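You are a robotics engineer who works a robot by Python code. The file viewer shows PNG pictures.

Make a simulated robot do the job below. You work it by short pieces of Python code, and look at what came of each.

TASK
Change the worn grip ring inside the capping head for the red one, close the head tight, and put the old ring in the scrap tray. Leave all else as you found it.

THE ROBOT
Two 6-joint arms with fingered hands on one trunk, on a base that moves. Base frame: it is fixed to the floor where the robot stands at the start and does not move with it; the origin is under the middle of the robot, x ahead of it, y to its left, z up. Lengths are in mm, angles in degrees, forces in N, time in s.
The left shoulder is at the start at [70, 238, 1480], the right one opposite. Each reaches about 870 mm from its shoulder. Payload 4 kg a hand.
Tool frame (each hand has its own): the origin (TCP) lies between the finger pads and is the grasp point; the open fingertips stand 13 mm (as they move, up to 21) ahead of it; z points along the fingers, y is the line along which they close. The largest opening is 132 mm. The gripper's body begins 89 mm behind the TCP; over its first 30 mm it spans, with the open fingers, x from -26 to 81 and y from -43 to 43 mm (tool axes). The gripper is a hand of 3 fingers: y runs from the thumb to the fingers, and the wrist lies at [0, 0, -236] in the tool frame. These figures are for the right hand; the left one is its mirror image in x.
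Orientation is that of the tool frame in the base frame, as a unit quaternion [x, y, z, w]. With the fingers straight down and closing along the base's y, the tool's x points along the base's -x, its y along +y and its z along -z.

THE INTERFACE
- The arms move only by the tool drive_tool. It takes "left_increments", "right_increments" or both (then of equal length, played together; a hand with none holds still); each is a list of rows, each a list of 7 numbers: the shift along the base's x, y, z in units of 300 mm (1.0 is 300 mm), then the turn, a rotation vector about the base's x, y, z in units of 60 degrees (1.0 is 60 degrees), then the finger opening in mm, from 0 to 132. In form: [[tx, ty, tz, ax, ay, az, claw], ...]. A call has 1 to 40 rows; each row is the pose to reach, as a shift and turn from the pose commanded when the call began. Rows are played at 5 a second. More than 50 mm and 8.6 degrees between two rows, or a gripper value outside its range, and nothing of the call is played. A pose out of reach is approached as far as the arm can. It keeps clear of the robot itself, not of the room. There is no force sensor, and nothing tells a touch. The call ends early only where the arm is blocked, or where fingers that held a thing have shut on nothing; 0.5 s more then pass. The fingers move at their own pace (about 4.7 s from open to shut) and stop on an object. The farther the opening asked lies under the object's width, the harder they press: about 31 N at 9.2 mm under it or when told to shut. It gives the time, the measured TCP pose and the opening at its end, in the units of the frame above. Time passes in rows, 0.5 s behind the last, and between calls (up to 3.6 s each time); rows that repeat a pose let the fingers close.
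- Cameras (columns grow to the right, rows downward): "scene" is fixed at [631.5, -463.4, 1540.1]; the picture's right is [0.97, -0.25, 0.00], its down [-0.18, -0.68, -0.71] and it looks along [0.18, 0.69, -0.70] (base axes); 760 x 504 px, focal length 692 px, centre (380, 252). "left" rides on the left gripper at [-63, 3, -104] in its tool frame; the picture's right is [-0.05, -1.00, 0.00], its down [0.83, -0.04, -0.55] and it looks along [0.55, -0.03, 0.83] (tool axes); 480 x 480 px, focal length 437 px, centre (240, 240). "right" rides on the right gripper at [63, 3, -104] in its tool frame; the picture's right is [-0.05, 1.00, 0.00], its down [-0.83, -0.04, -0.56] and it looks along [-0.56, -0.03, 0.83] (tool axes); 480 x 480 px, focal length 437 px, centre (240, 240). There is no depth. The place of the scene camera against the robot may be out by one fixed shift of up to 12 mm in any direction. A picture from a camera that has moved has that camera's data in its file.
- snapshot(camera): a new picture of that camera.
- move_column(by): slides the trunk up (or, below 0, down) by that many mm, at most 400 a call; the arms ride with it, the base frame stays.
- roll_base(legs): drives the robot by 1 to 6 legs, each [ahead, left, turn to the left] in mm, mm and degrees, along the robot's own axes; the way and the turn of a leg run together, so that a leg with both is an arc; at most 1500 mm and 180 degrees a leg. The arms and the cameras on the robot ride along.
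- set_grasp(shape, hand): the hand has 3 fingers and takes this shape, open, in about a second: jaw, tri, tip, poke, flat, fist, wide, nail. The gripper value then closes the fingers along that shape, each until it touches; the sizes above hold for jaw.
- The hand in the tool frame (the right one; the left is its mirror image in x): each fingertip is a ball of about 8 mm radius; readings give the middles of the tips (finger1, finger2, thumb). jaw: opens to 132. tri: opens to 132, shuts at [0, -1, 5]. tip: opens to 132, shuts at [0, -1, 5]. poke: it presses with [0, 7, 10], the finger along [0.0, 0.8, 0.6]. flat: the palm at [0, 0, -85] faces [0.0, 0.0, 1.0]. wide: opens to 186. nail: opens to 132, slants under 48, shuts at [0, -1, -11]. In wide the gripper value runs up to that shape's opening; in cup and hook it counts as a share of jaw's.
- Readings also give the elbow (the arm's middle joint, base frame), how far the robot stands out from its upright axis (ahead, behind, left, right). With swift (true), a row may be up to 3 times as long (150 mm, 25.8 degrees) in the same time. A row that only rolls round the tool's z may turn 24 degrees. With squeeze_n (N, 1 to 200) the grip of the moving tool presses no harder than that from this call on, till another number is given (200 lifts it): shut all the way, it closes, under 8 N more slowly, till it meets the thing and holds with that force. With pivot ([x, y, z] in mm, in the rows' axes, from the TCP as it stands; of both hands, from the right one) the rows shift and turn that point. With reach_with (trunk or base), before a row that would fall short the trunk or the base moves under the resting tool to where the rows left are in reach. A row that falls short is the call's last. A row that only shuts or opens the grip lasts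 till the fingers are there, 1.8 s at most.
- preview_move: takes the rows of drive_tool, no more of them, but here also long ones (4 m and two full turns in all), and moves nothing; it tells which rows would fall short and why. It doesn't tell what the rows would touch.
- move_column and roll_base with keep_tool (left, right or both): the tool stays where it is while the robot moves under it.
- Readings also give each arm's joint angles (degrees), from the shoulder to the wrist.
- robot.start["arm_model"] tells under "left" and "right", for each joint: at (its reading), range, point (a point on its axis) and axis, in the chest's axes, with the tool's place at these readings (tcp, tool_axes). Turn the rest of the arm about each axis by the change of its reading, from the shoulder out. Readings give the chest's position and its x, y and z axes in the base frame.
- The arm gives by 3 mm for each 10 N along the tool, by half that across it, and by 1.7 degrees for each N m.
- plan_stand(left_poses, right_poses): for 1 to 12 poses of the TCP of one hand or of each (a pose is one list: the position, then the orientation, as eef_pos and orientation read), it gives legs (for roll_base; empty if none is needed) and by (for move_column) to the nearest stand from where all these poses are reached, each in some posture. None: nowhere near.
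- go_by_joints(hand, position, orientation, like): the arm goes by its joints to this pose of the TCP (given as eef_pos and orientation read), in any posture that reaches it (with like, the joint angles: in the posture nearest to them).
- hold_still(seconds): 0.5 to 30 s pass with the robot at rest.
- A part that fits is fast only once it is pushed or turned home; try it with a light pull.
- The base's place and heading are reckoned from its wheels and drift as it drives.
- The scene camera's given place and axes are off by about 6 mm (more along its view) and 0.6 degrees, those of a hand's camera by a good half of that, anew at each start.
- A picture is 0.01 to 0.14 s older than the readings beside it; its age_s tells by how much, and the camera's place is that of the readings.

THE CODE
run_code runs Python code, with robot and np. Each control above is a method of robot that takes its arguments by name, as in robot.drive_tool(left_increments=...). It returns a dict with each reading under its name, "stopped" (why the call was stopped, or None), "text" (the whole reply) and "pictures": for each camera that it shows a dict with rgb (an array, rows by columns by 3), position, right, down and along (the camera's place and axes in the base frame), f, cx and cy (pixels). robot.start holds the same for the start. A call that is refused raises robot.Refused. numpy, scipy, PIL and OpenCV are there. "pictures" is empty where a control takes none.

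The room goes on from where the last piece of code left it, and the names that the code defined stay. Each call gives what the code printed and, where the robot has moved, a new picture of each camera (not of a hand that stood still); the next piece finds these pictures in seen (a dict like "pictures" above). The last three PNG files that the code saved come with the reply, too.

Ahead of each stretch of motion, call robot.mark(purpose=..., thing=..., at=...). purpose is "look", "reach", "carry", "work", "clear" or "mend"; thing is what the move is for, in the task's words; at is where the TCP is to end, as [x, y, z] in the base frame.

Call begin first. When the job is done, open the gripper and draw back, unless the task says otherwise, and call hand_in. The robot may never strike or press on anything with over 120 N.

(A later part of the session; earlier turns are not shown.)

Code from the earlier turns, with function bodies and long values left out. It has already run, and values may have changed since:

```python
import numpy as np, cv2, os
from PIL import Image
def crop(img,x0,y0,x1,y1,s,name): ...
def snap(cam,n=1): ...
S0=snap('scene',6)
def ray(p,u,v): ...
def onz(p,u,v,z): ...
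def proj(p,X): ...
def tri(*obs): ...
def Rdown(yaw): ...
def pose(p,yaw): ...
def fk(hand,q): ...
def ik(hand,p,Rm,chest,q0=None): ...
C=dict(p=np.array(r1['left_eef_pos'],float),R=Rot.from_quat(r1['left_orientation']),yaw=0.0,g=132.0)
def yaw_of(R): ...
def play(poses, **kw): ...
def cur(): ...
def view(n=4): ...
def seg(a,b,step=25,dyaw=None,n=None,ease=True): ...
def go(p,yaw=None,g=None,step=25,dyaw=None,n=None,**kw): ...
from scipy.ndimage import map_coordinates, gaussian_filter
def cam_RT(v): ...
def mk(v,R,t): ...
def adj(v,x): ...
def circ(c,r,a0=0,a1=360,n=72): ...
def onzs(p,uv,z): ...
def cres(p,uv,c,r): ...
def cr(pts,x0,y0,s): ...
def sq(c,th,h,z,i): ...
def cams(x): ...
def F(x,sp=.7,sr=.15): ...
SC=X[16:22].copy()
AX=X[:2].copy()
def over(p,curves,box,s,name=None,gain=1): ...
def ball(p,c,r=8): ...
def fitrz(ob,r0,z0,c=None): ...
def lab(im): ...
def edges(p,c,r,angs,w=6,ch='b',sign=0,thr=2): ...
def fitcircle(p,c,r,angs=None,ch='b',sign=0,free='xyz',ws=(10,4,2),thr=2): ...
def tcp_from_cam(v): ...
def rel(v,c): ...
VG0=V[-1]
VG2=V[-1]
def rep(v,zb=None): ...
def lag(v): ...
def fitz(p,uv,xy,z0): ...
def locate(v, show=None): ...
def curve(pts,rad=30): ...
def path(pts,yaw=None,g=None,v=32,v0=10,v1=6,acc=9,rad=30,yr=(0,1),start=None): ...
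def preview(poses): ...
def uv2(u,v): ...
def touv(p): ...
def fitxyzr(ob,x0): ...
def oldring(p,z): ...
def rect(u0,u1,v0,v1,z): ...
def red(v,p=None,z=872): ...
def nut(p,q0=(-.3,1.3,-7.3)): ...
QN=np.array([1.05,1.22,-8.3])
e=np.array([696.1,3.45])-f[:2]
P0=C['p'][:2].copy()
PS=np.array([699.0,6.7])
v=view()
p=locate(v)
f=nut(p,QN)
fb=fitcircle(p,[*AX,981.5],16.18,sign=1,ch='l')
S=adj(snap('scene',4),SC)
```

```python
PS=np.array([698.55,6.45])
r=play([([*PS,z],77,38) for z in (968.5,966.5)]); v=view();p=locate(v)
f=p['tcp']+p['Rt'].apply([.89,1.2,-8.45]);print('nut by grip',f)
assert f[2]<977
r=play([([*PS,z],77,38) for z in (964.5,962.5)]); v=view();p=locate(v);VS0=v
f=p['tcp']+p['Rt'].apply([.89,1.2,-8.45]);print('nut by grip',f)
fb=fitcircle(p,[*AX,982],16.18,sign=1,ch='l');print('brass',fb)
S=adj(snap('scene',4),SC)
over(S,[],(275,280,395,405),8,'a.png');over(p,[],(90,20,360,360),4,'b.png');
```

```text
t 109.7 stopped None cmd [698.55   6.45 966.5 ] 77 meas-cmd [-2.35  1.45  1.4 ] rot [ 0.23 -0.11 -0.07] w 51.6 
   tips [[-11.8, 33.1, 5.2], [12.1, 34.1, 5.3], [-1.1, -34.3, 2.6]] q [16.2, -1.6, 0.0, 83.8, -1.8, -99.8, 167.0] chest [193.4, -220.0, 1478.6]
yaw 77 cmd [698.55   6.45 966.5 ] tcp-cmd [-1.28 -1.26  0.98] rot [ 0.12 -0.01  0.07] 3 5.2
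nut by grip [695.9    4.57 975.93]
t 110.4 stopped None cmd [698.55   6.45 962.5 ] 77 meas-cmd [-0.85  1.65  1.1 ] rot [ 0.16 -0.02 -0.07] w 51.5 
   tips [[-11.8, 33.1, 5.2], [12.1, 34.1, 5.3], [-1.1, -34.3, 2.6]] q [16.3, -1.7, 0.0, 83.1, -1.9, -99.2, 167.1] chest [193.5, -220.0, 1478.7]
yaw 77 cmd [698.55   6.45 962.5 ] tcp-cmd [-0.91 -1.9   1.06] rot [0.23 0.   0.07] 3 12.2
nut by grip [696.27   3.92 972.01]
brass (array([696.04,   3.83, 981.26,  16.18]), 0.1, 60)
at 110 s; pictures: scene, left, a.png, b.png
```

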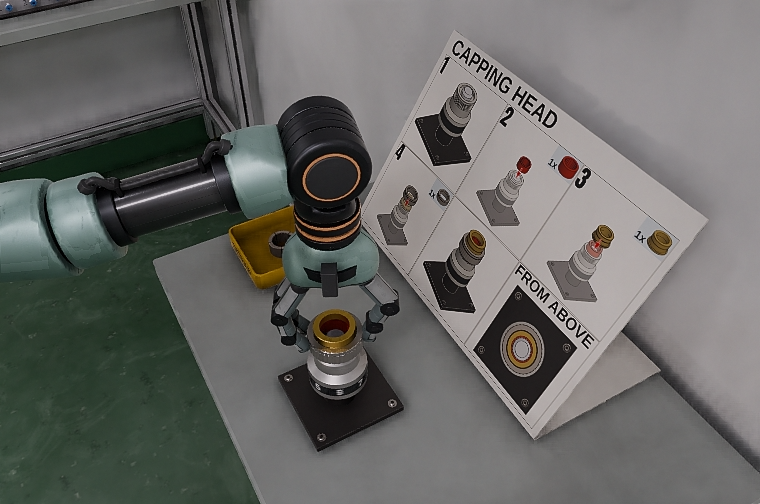

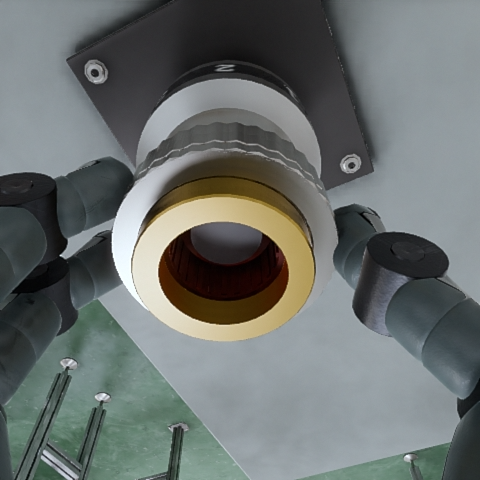

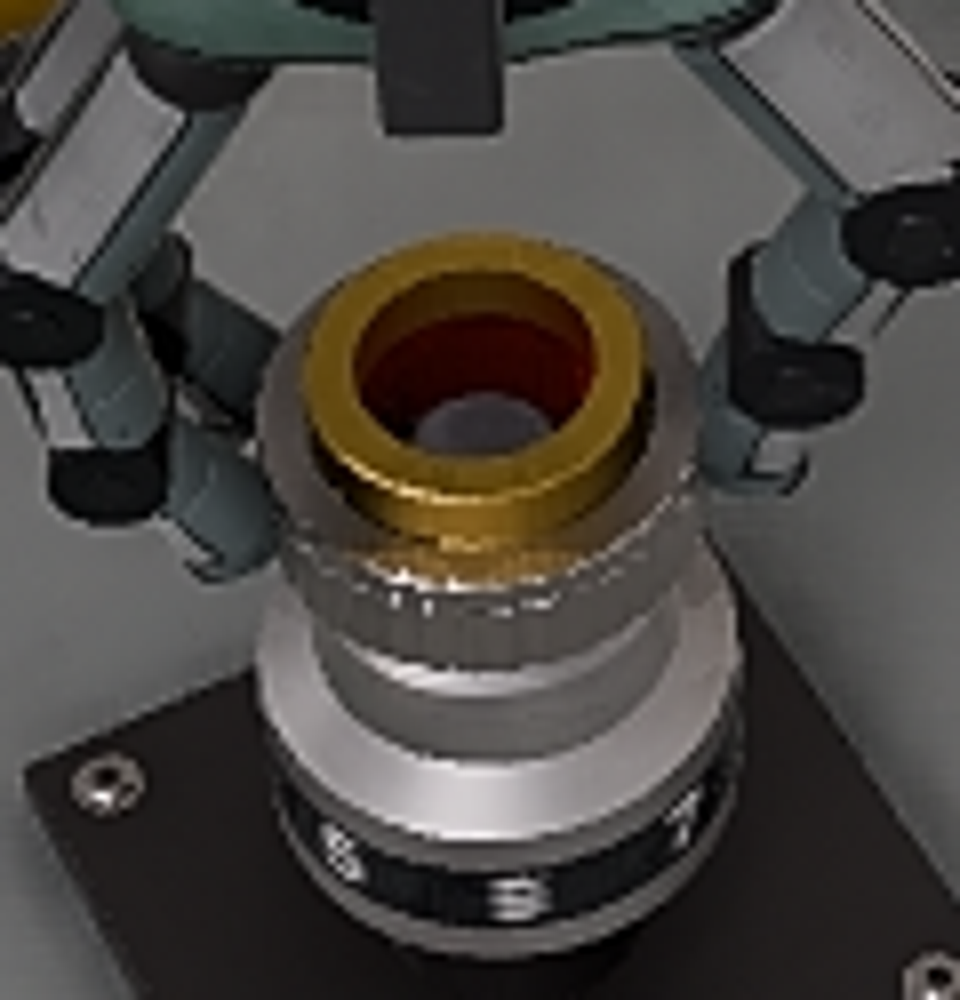

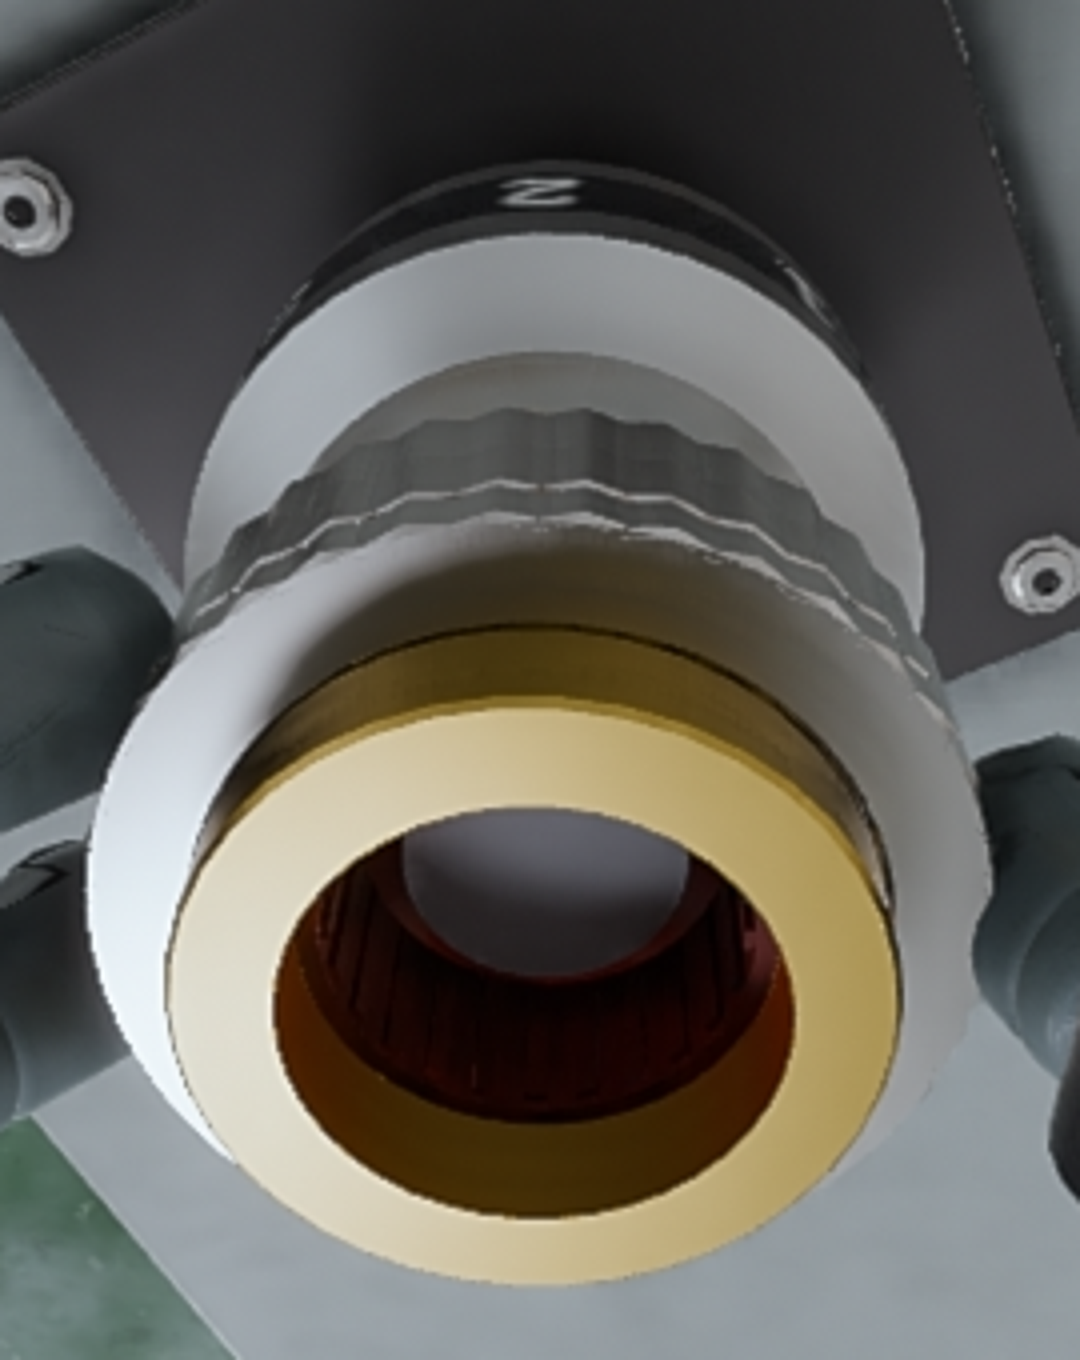

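```python
C0=np.array([697.25,5.8])
def screw(y0,y1,z0,z1,off,g=38,dyaw=20):
    out=[]
    for pz,y,_ in seg(([0,0,z0],y0,g),([0,0,z1],y1,g),dyaw=dyaw):
        out.append(([*(C0-Rdown(y).apply([*off,0])[:2]),pz[2]],y,g))
    return out
def nutz(v):
    p=locate(v);a0=yaw_of(p['Rt'])
    fb=fitcircle(p,[*AX,981.5],16.18,sign=1,ch='l')
    print('   brass',fb[0][:3],'in tool',p['Rt'].inv().apply(fb[0][:3]-p['tcp']));return p
robot.mark(purpose="work",thing="nut of the capping head",at=[*C0,959])
r=play([([*PS,961.2],72,38)]+screw(72,-255,961.2,959.3,(.8,1.1))); v=view();p=nutz(v);VS1=v
print('nut by grip',p['tcp']+p['Rt'].apply([.89,1.2,-8.45]))
S=adj(snap('scene',4),SC)
over(S,[],(275,280,395,405),8,'a.png');Image.fromarray(np.vstack([over(w,[],(80,40,380,220),4) for w in (VS0,v)])).save('b.png')
```

```text
t 114.8 stopped None cmd [698.11   6.86 959.3 ] -254.99999999999994 meas-cmd [-1.71  0.24  2.9 ] rot [ 0.3   0.2  -0.05] w 51.2 
   tips [[-11.8, 33.1, 5.2], [12.1, 34.1, 5.3], [-1.1, -34.3, 2.6]] q [16.3, -1.5, 0.0, 82.7, -1.7, -99.0, -164.9] chest [192.2, -219.8, 1478.8]
yaw 105 cmd [698.11   6.86 959.3 ] tcp-cmd [-1.02 -1.56  2.97] rot [0.03 0.14 0.04] 1 1.1
   brass [696.09   4.26 982.21] in tool [  0.72   1.27 -19.94]
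nut by grip [696.18   4.12 970.72]
at 115 s; pictures: scene, left, a.png, b.png
```

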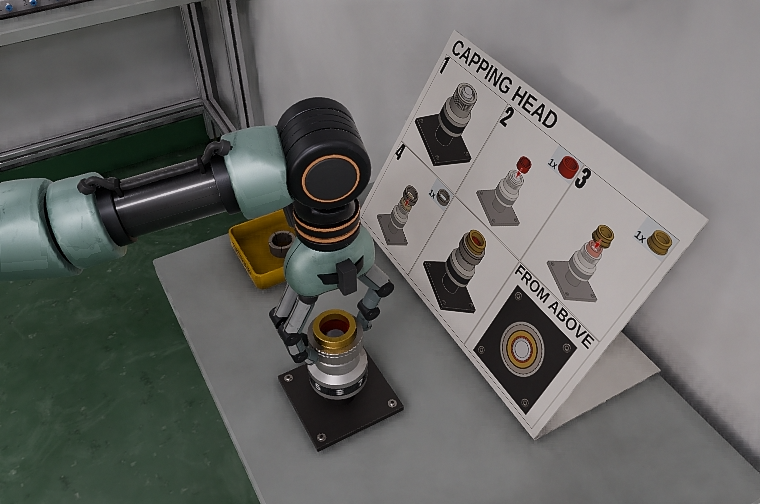

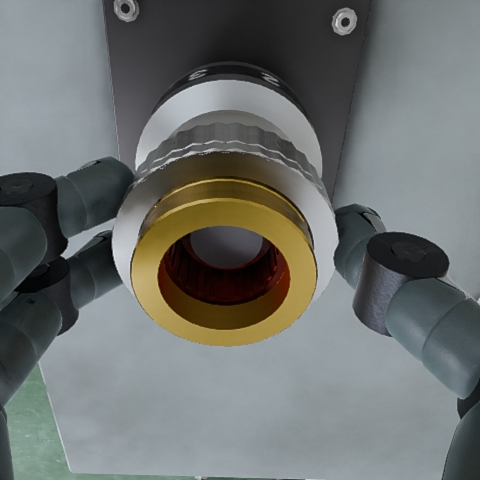

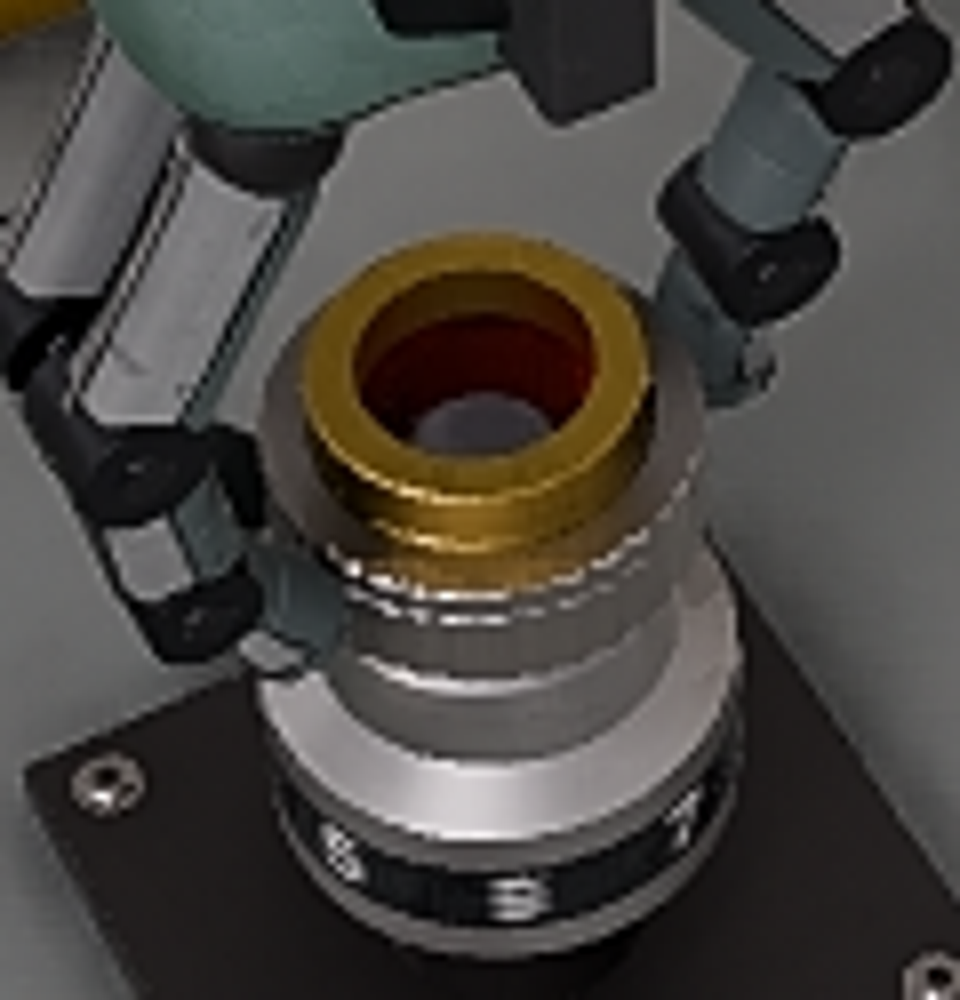

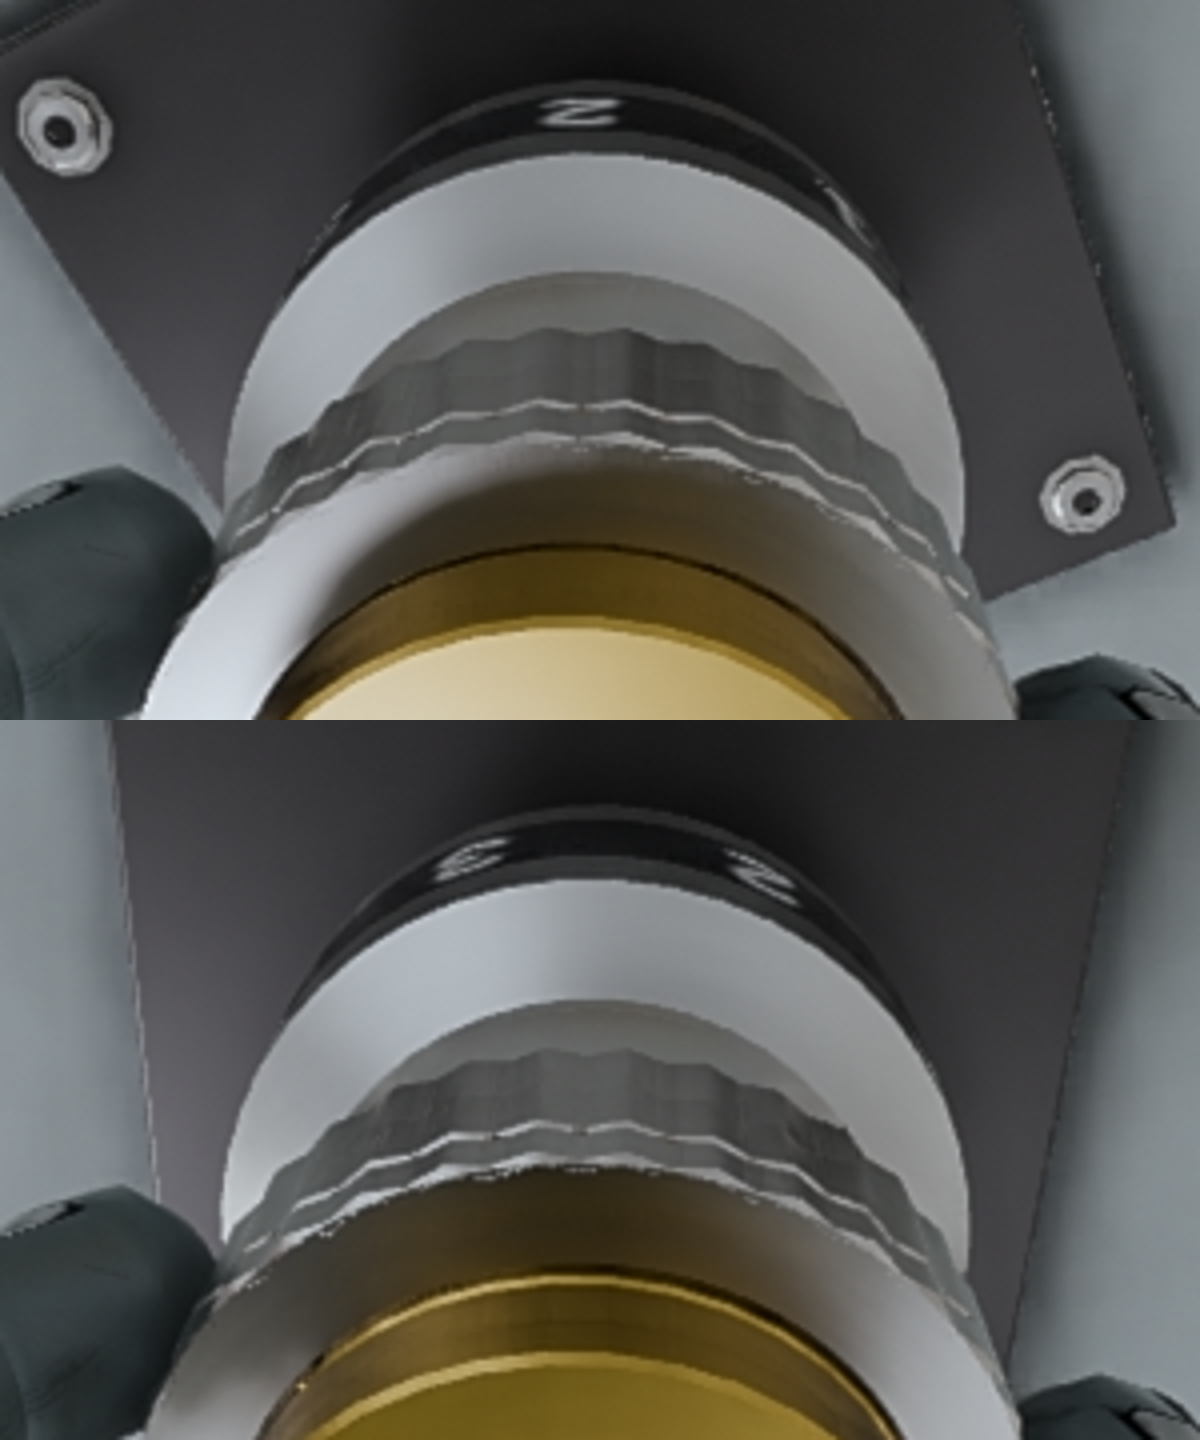

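```python
def regrip(z,y0,y1=77,off=(.2,.9)):
    a=[*(C0-Rdown(y0).apply([*off,0])[:2]),z];b=[*(C0-Rdown(y1).apply([*off,0])[:2]),z]
    return [([*C['p'][:2],z],y0,38),([*C['p'][:2],z],y0,70)]+seg(([*C['p'][:2],z],y0,70),(b,y1,70),dyaw=23.5)+[(b,y1,38),(b,y1,38)]
robot.mark(purpose="work",thing="nut of the capping head",at=[*C0,957])
r=play(regrip(961,-255)); VS2a=v=view();p=nutz(v)
r=play(screw(77,-255,961,958.6,(.2,.9))); VS2=v=view();p=nutz(v)
assert r['stopped'] is None
r=play(regrip(959.2,-255)); VS3a=v=view();p=nutz(v)
r=play(screw(77,-255,959.2,956.8,(.2,.9),dyaw=18)); VS3=v=view();p=nutz(v)
Image.fromarray(np.vstack([np.hstack([over(w,[],(110,90,350,220),3) for w in ws]) for ws in ((VS2a,VS2),(VS3a,VS3),(VG2,VG0))])).save('b.png')
S=adj(snap('scene',4),SC);Image.fromarray(np.hstack([over(w,[],(295,300,380,405),8) for w in (S0,S)])).save('a.png')
```

```text
t 120.4 stopped None cmd [698.17   5.79 961.  ] 77 meas-cmd [-1.97  1.31 -0.6 ] rot [ 0.25  0.05 -0.07] w 51.2 
   tips [[-11.8, 33.1, 5.2], [12.1, 34.1, 5.3], [-0.4, -33.5, 4.4]] q [16.1, -1.7, 0.0, 83.0, -1.9, -98.9, 167.0] chest [193.7, -221.9, 1479.8]
yaw 77 cmd [698.17   5.79 961.  ] tcp-cmd [-0.91 -2.15  0.34] rot [ 0.2  -0.03 -0.06] 3 13.4
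   brass [695.97   3.83 981.26] in tool [  0.04   1.31 -19.92]
t 124.5 stopped None cmd [698.07   6.23 958.6 ] -254.99999999999994 meas-cmd [-2.27  0.17  0.6 ] rot [-0.02  0.16 -0.3 ] w 51.2 
   tips [[-12.5, 34.3, 5.8], [12.1, 34.1, 5.3], [-0.4, -33.5, 4.4]] q [16.3, -1.5, 0.0, 82.3, -1.5, -98.5, -165.1] chest [193.2, -220.4, 1479.3]
yaw 105 cmd [698.07   6.23 958.6 ] tcp-cmd [-0.65 -1.96  1.31] rot [-0.13  0.05 -0.2 ] 1 2.2
   brass [696.04   4.27 982.21] in tool [ -0.31   1.37 -22.29]
t 130.1 stopped None cmd [698.17   5.79 959.2 ] 77 meas-cmd [-2.07  0.51  0.1 ] rot [ 0.09  0.07 -0.24] w 51.5 
   tips [[-11.1, 32.8, 5.2], [12.1, 34.1, 5.3], [0.1, -33.7, 2.8]] q [16.1, -1.6, 0.0, 82.6, -1.6, -98.6, 167.0] chest [193.5, -221.1, 1479.2]
yaw 77 cmd [698.17   5.79 959.2 ] tcp-cmd [-0.87 -1.86  0.3 ] rot [ 0.06  0.05 -0.16] 3 12.3
   brass [696.01   3.86 981.42] in tool [  0.35   1.27 -21.92]
t 134.5 stopped None cmd [698.07   6.23 956.8 ] -255.0 meas-cmd [-1.17  1.07  0.  ] rot [ 0.32  0.04 -0.14] w 51.2 
   tips [[-11.1, 32.8, 5.2], [12.1, 34.1, 5.3], [0.1, -33.7, 2.8]] q [16.1, -1.6, 0.0, 82.2, -1.8, -98.1, -164.9] chest [192.9, -220.4, 1479.2]
yaw 105 cmd [698.07   6.23 956.8 ] tcp-cmd [-0.65 -1.64  1.05] rot [0.07 0.03 0.16] 1 3.0
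   brass [696.     4.19 982.11] in tool [ -0.02   1.48 -24.26]
at 134 s; pictures: scene, left, b.png, a.png
```

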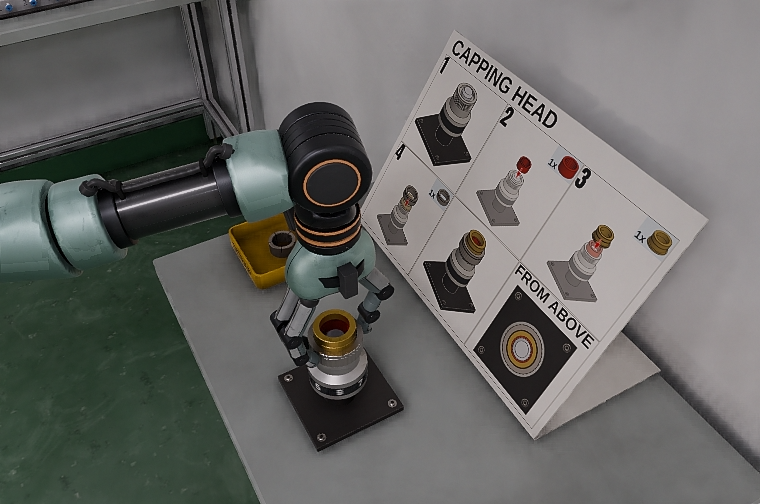

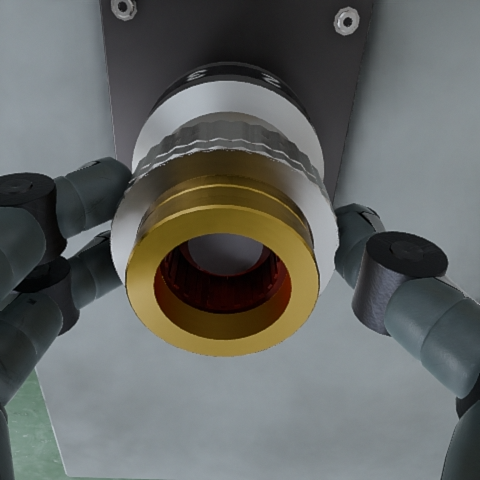

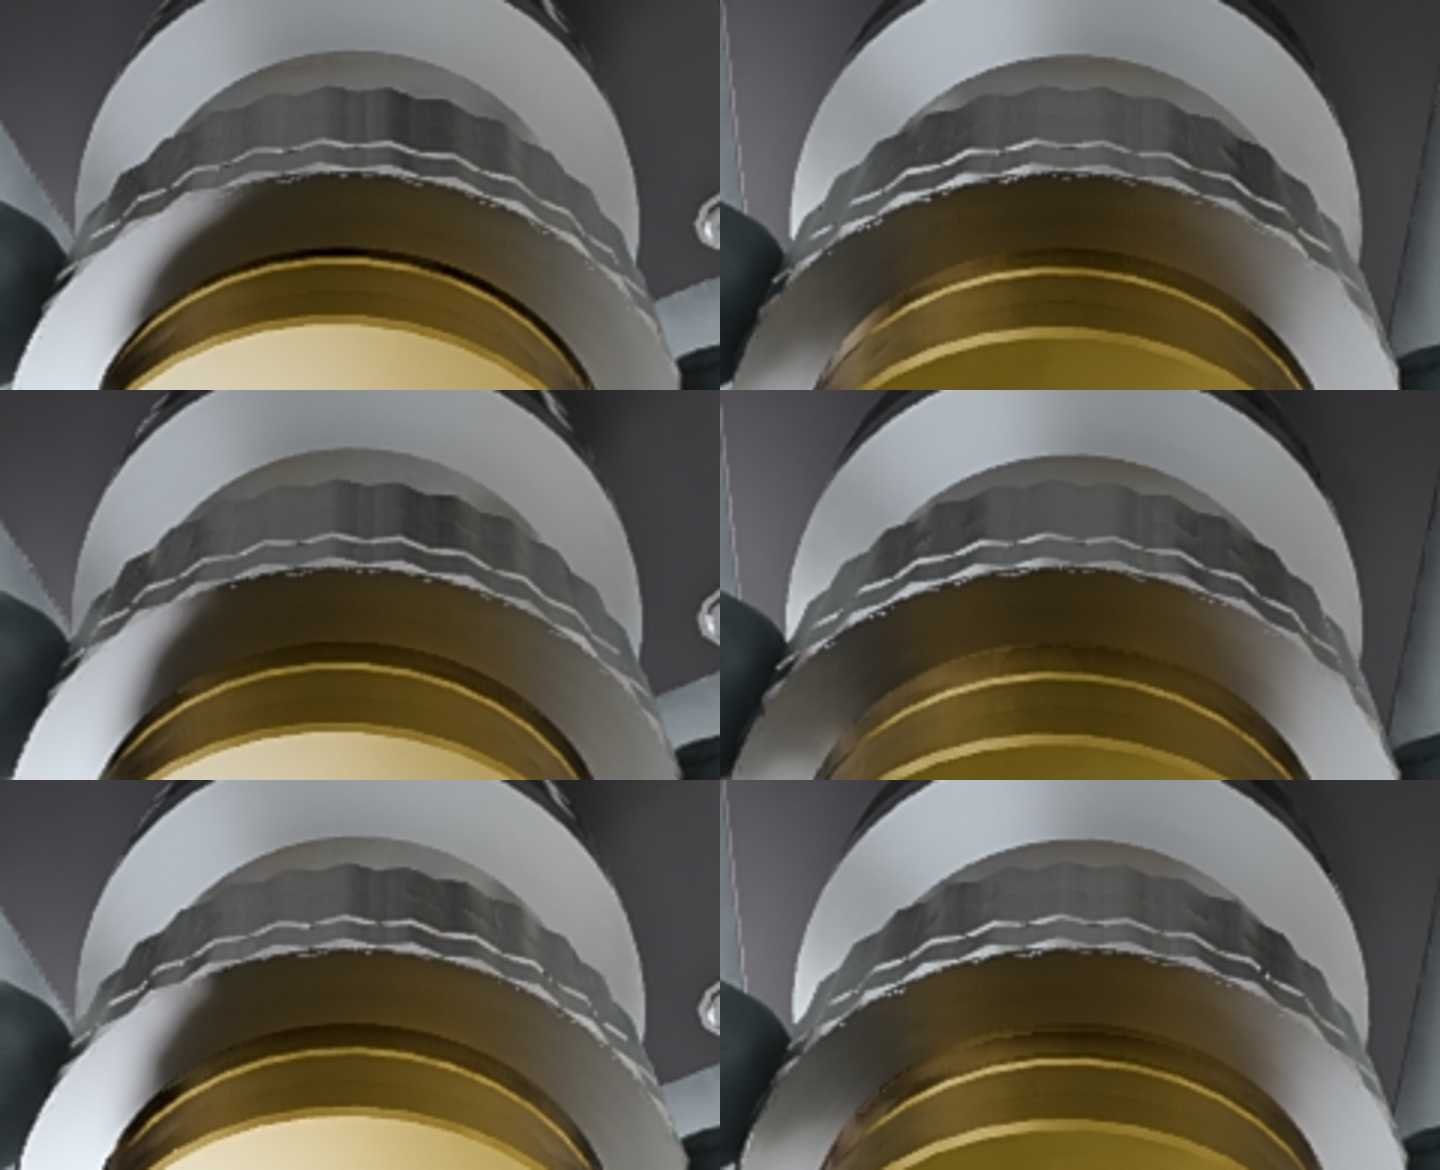

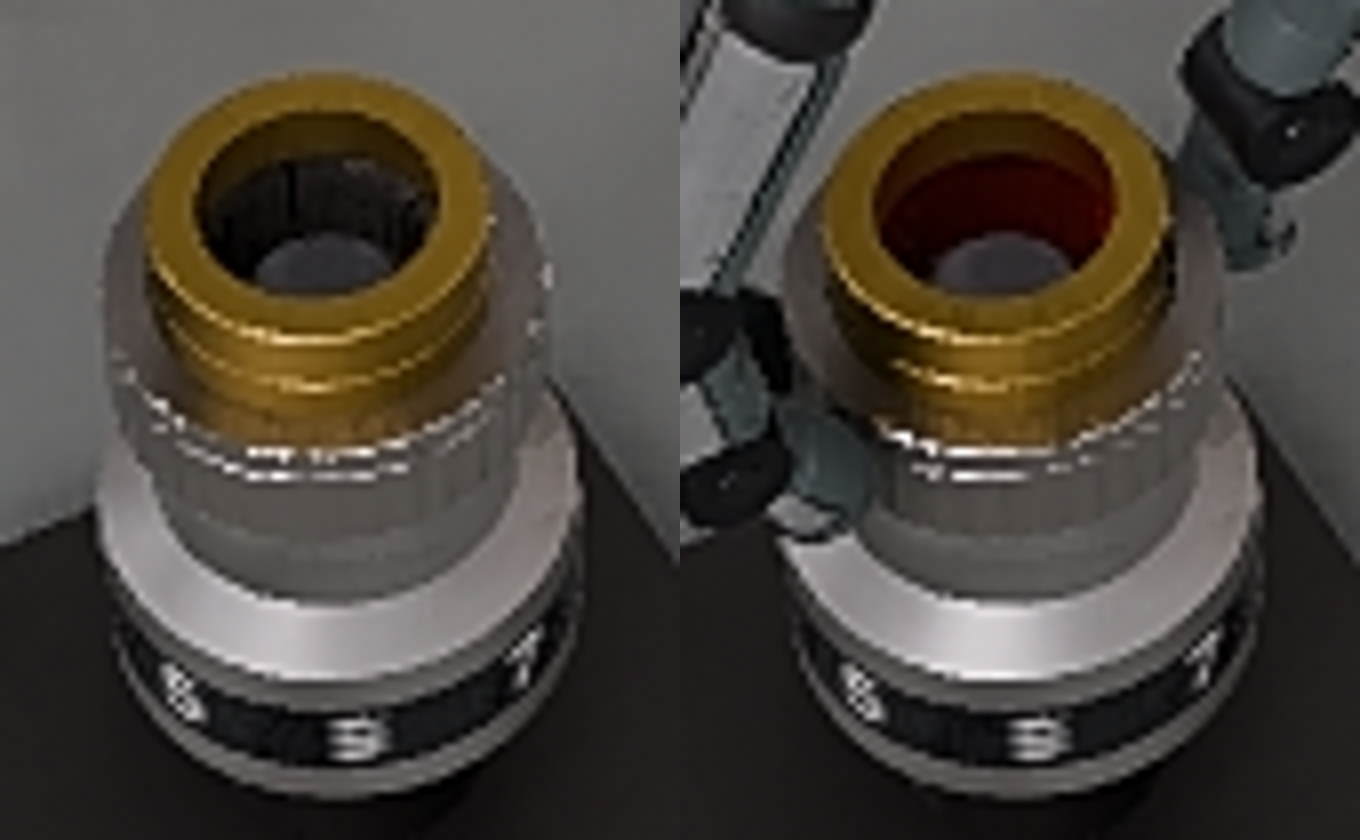

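```python
def flute(v,p):
    # phase of the flutes against the hand, from the lower edge of the nut
    a0=yaw_of(p['Rt']);an=np.arange(-30,30,.25);I=v['rgb'].astype(float).mean(2);prof=[]
    zs_=np.arange(957,964.5,.1)
    for a in an:
        d=np.radians(a0+a);q=proj(p,np.c_[np.full(len(zs_),AX[0]+30*np.cos(d)),np.full(len(zs_),AX[1]+30*np.sin(d)),zs_])
        val=map_coordinates(I,[q[:,1]-.5,q[:,0]-.5],order=1);prof.append(zs_[np.argmax(val)])
    prof=np.array(prof)-np.mean(prof);c=(prof*np.exp(2j*np.pi*an/10)).mean()
    ph=np.angle(c)/2/np.pi*10;print('   flute phase hand %.1f world %.1f amp %.2f'%(ph,(ph+a0)%10,abs(c)))
robot.mark(purpose="work",thing="nut of the capping head",at=[*C0,956.5])
r=play(regrip(957,-255,-100)); VS4a=v=view();p=nutz(v);flute(v,p)
r=play(screw(-100,-175,957,956.5,(.2,.9),dyaw=14)); VS4b=v=view();p=nutz(v);flute(v,p)
r=play(screw(-175,-189,956.5,956.4,(.2,.9),dyaw=5)); VS4c=v=view();p=nutz(v);flute(v,p)
Image.fromarray(np.vstack([over(w,[],(80,90,380,200),4) for w in (VS4a,VS4b,VS4c)])).save('b.png')
```

```text
t 138.8 stopped None cmd [696.33   5.76 957.  ] -100 meas-cmd [-2.13 -0.06  0.  ] rot [-0.06  0.25 -0.14] w 50.7 
   tips [[-11.5, 33.4, 4.9], [12.1, 34.1, 5.3], [0.0, -32.9, 2.7]] q [15.8, -1.6, 0.0, 82.5, -1.5, -98.4, -10.0] chest [193.1, -220.1, 1479.2]
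yaw -100 cmd [696.33   5.76 957.  ] tcp-cmd [-1.46 -0.14  0.27] rot [ 0.08  0.21 -0.09] 2 2.1
   brass [696.06   3.97 981.88] in tool [ -1.4    1.37 -24.62]
   flute phase hand 4.9 world 4.8 amp 0.31
t 140.6 stopped None cmd [696.97   6.68 956.5 ] -175.0 meas-cmd [-1.37  0.22  0.9 ] rot [-0.01  0.23  0.04] w 50.7 
   tips [[-11.5, 33.4, 4.9], [12.1, 34.1, 5.3], [0.0, -32.9, 2.7]] q [15.9, -1.4, 0.0, 82.4, -1.3, -98.3, -84.9] chest [194.2, -219.9, 1479.2]
yaw -175 cmd [696.97   6.68 956.5 ] tcp-cmd [ 0.37 -0.8   0.17] rot [-0.09 -0.06  0.04] 2 3.9
   brass [695.9    4.16 981.68] in tool [ -1.57   1.63 -25.01]
   flute phase hand 4.9 world 10.0 amp 0.27
t 141.5 stopped None cmd [697.19   6.72 956.4 ] -189.0 meas-cmd [-1.09  0.18  0.9 ] rot [-0.1   0.24 -0.29] w 50.7 
   tips [[-11.5, 33.4, 4.9], [12.1, 34.1, 5.3], [0.0, -32.9, 2.7]] q [16.1, -1.4, 0.0, 82.0, -1.3, -98.2, -98.9] chest [194.4, -220.7, 1479.9]
yaw 171 cmd [697.19   6.72 956.4 ] tcp-cmd [ 0.57 -1.14  0.39] rot [-0.05  0.07  0.19] 2 2.4
   brass [695.95   4.16 981.83] in tool [ -1.6    1.71 -25.04]
   flute phase hand 5.0 world 6.2 amp 0.29
at 141 s; pictures: scene, left, b.png
```

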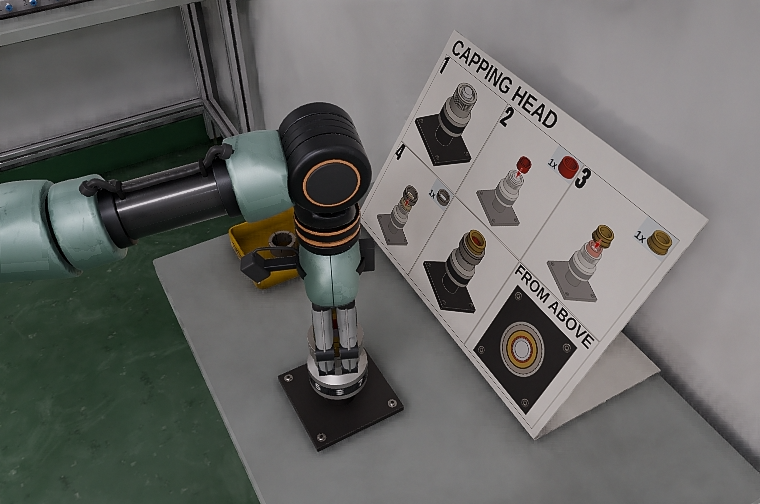

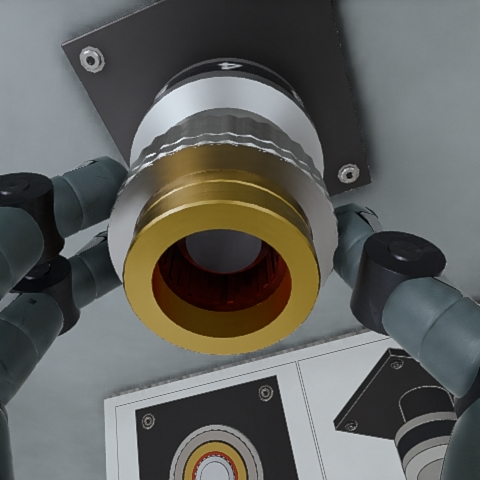

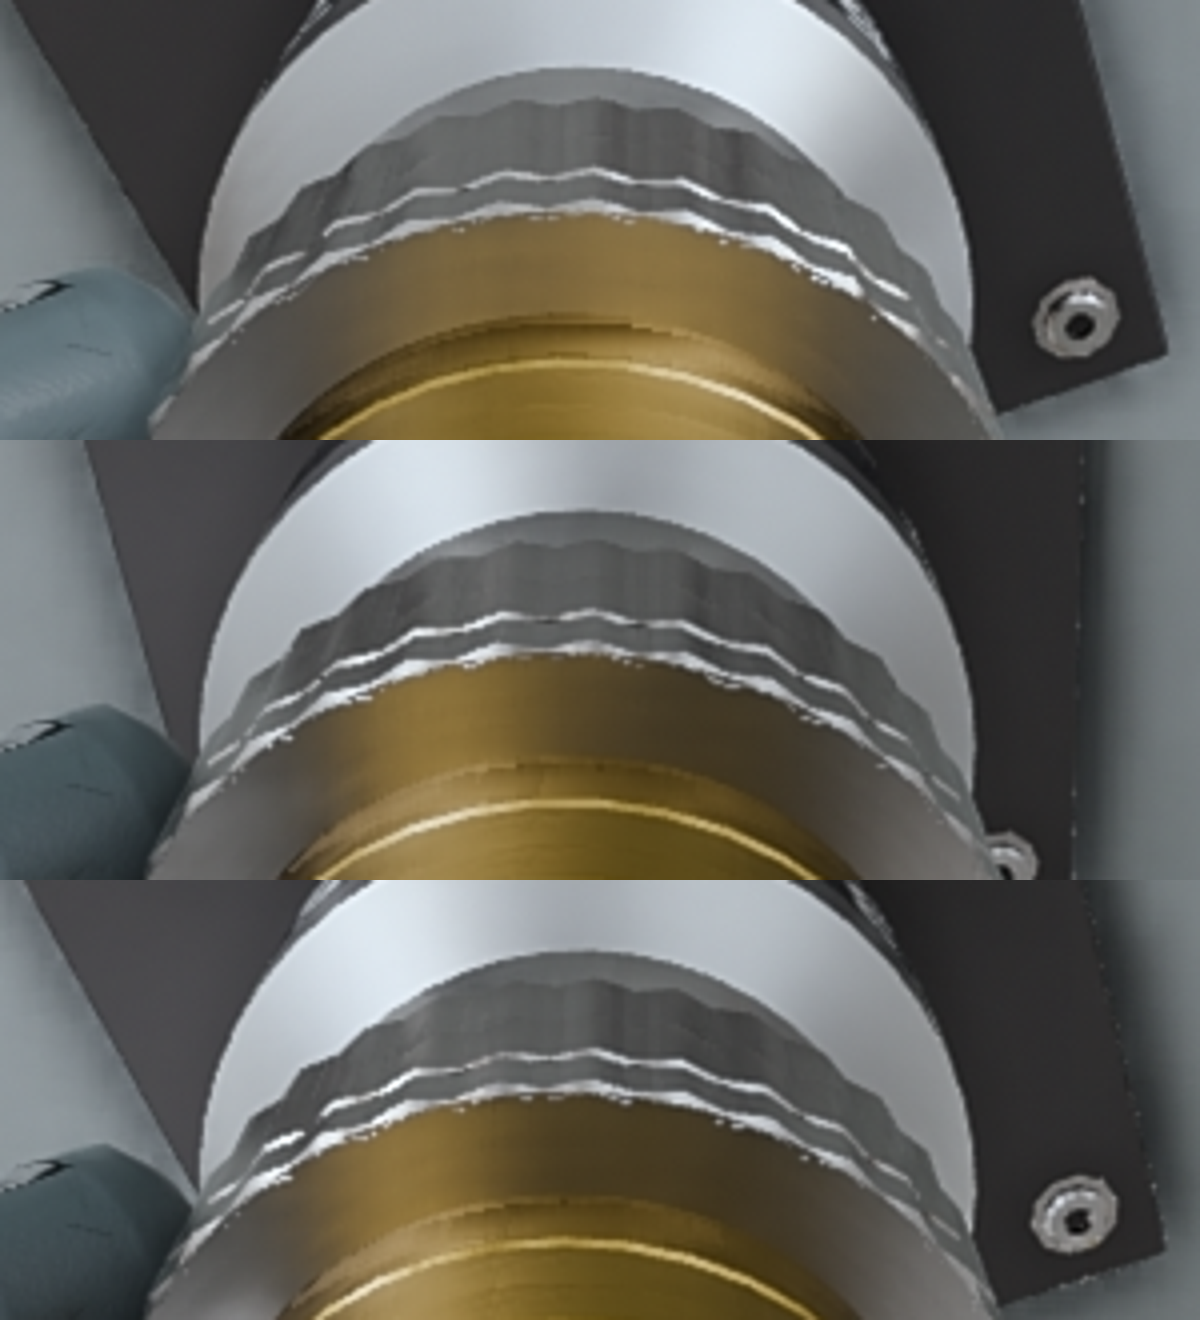

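```python
r=play(screw(-189,-214,956.4,956.3,(-.3,1.1),dyaw=7)); VS4d=v=view();p=nutz(v);flute(v,p)
Image.fromarray(np.vstack([over(w,[],(80,90,380,200),4) for w in (VS4c,VS4d)])).save('b.png')
```

```text
t 142.8 stopped None cmd [698.11   6.54 956.3 ] -214.0 meas-cmd [-2.21 -0.34  0.7 ] rot [0.18 0.19 0.28] w 50.7 
   tips [[-11.5, 33.4, 4.9], [12.1, 34.1, 5.3], [0.0, -32.9, 2.7]] q [16.3, -1.6, 0.0, 81.7, -1.6, -98.1, -123.5] chest [194.0, -220.5, 1479.9]
yaw 146 cmd [698.11   6.54 956.3 ] tcp-cmd [ 0.3  -1.84  0.23] rot [0.04 0.08 0.39] 2 2.0
   brass [696.16   4.09 981.54] in tool [ -1.57   1.76 -25.01]
   flute phase hand -4.6 world 1.8 amp 0.31
at 143 s; pictures: scene, left, b.png
```

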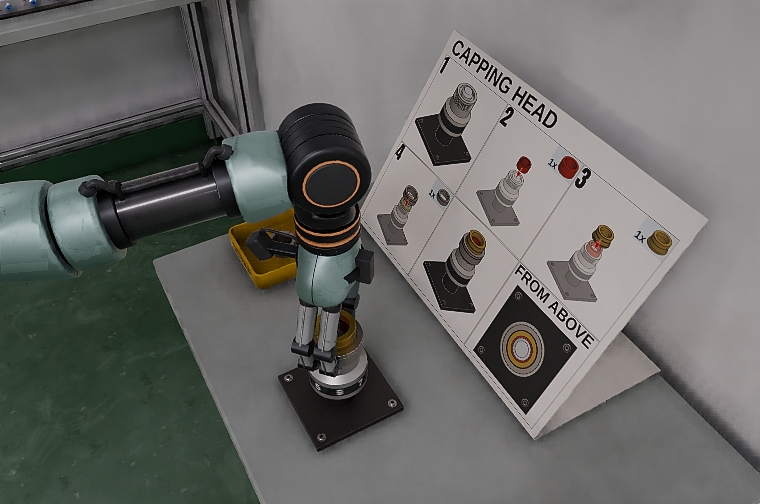

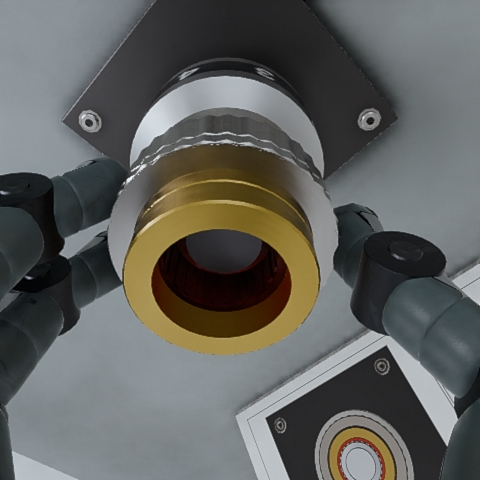

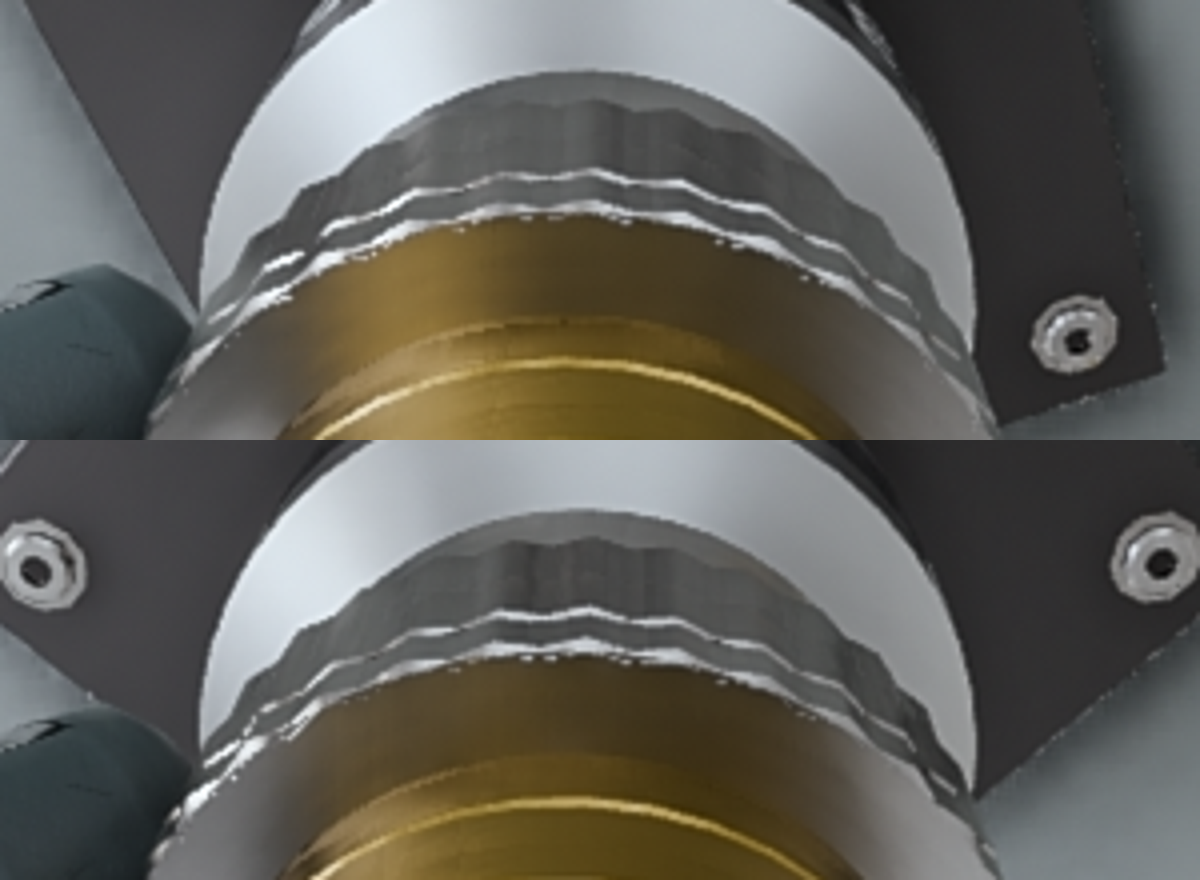

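```python
r=play(screw(-214,-229,956.3,956.3,(-.3,1.1),g=30,dyaw=5)); VS4e=v=view();p=nutz(v);flute(v,p)
def unwrap(v):
    p=locate(v);a0=yaw_of(p['Rt']);an=np.arange(-50,50,.08);zs_=np.arange(945,968,.15)
    A,Z=np.meshgrid(np.radians(a0+an),zs_);q=proj(p,np.c_[AX[0]+30*np.cos(A.ravel()),AX[1]+30*np.sin(A.ravel()),Z.ravel()])
    I=map_coordinates(v['rgb'].astype(float).mean(2),[q[:,1]-.5,q[:,0]-.5],order=3).reshape(A.shape)
    m=np.median(I[20:80]);return np.clip(128+(I-m)*4,0,255).astype(np.uint8)
Image.fromarray(np.vstack([unwrap(w) for w in (VS4a,VS4b,VS4c,VS4d,VS4e,VG0)])).save('b.png')
flute(VG0,locate(VG0))
S=adj(snap('scene',4),SC);Image.fromarray(np.hstack([over(w,[],(295,300,380,405),8) for w in (S0,S)])).save('a.png')
```

```text
t 143.8 stopped None cmd [698.28   6.3  956.3 ] -229.0 meas-cmd [-2.18 -0.5   0.7 ] rot [ 0.1  -0.05  0.99] w 50.7 
   tips [[-11.5, 33.4, 4.9], [12.1, 34.1, 5.3], [-0.5, -32.5, 4.2]] q [16.0, -1.5, 0.0, 82.2, -1.4, -98.0, -137.8] chest [193.7, -220.7, 1479.0]
yaw 131 cmd [698.28   6.3  956.3 ] tcp-cmd [ 0.13 -2.12  0.11] rot [-0.07 -0.18  1.3 ] 2 2.1
   brass [695.95   4.16 981.5 ] in tool [ -1.57   1.79 -25.1 ]
   flute phase hand -2.9 world 9.4 amp 0.29
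yaw -100 cmd [696.33   5.76 957.  ] tcp-cmd [-1.46 -0.14  0.27] rot [ 0.08  0.21 -0.09] 2 2.1
yaw -175 cmd [696.97   6.68 956.5 ] tcp-cmd [ 0.37 -0.8   0.17] rot [-0.09 -0.06  0.04] 2 3.9
yaw 171 cmd [697.19   6.72 956.4 ] tcp-cmd [ 0.57 -1.14  0.39] rot [-0.05  0.07  0.19] 2 2.4
yaw 146 cmd [698.11   6.54 956.3 ] tcp-cmd [ 0.3  -1.84  0.23] rot [0.04 0.08 0.39] 2 2.0
yaw 131 cmd [698.28   6.3  956.3 ] tcp-cmd [ 0.13 -2.12  0.11] rot [-0.07 -0.18  1.3 ] 2 2.1
yaw 105 cmd [697.7   6.  957. ] tcp-cmd [-0.82 -1.93  1.35] rot [-0.18  0.06  0.12] 1 1.7
yaw 105 cmd [697.7   6.  957. ] tcp-cmd [-0.82 -1.93  1.35] rot [-0.18  0.06  0.12] 1 1.7
   flute phase hand -0.8 world 4.3 amp 0.30
at 144 s; pictures: scene, left, b.png, a.png
```

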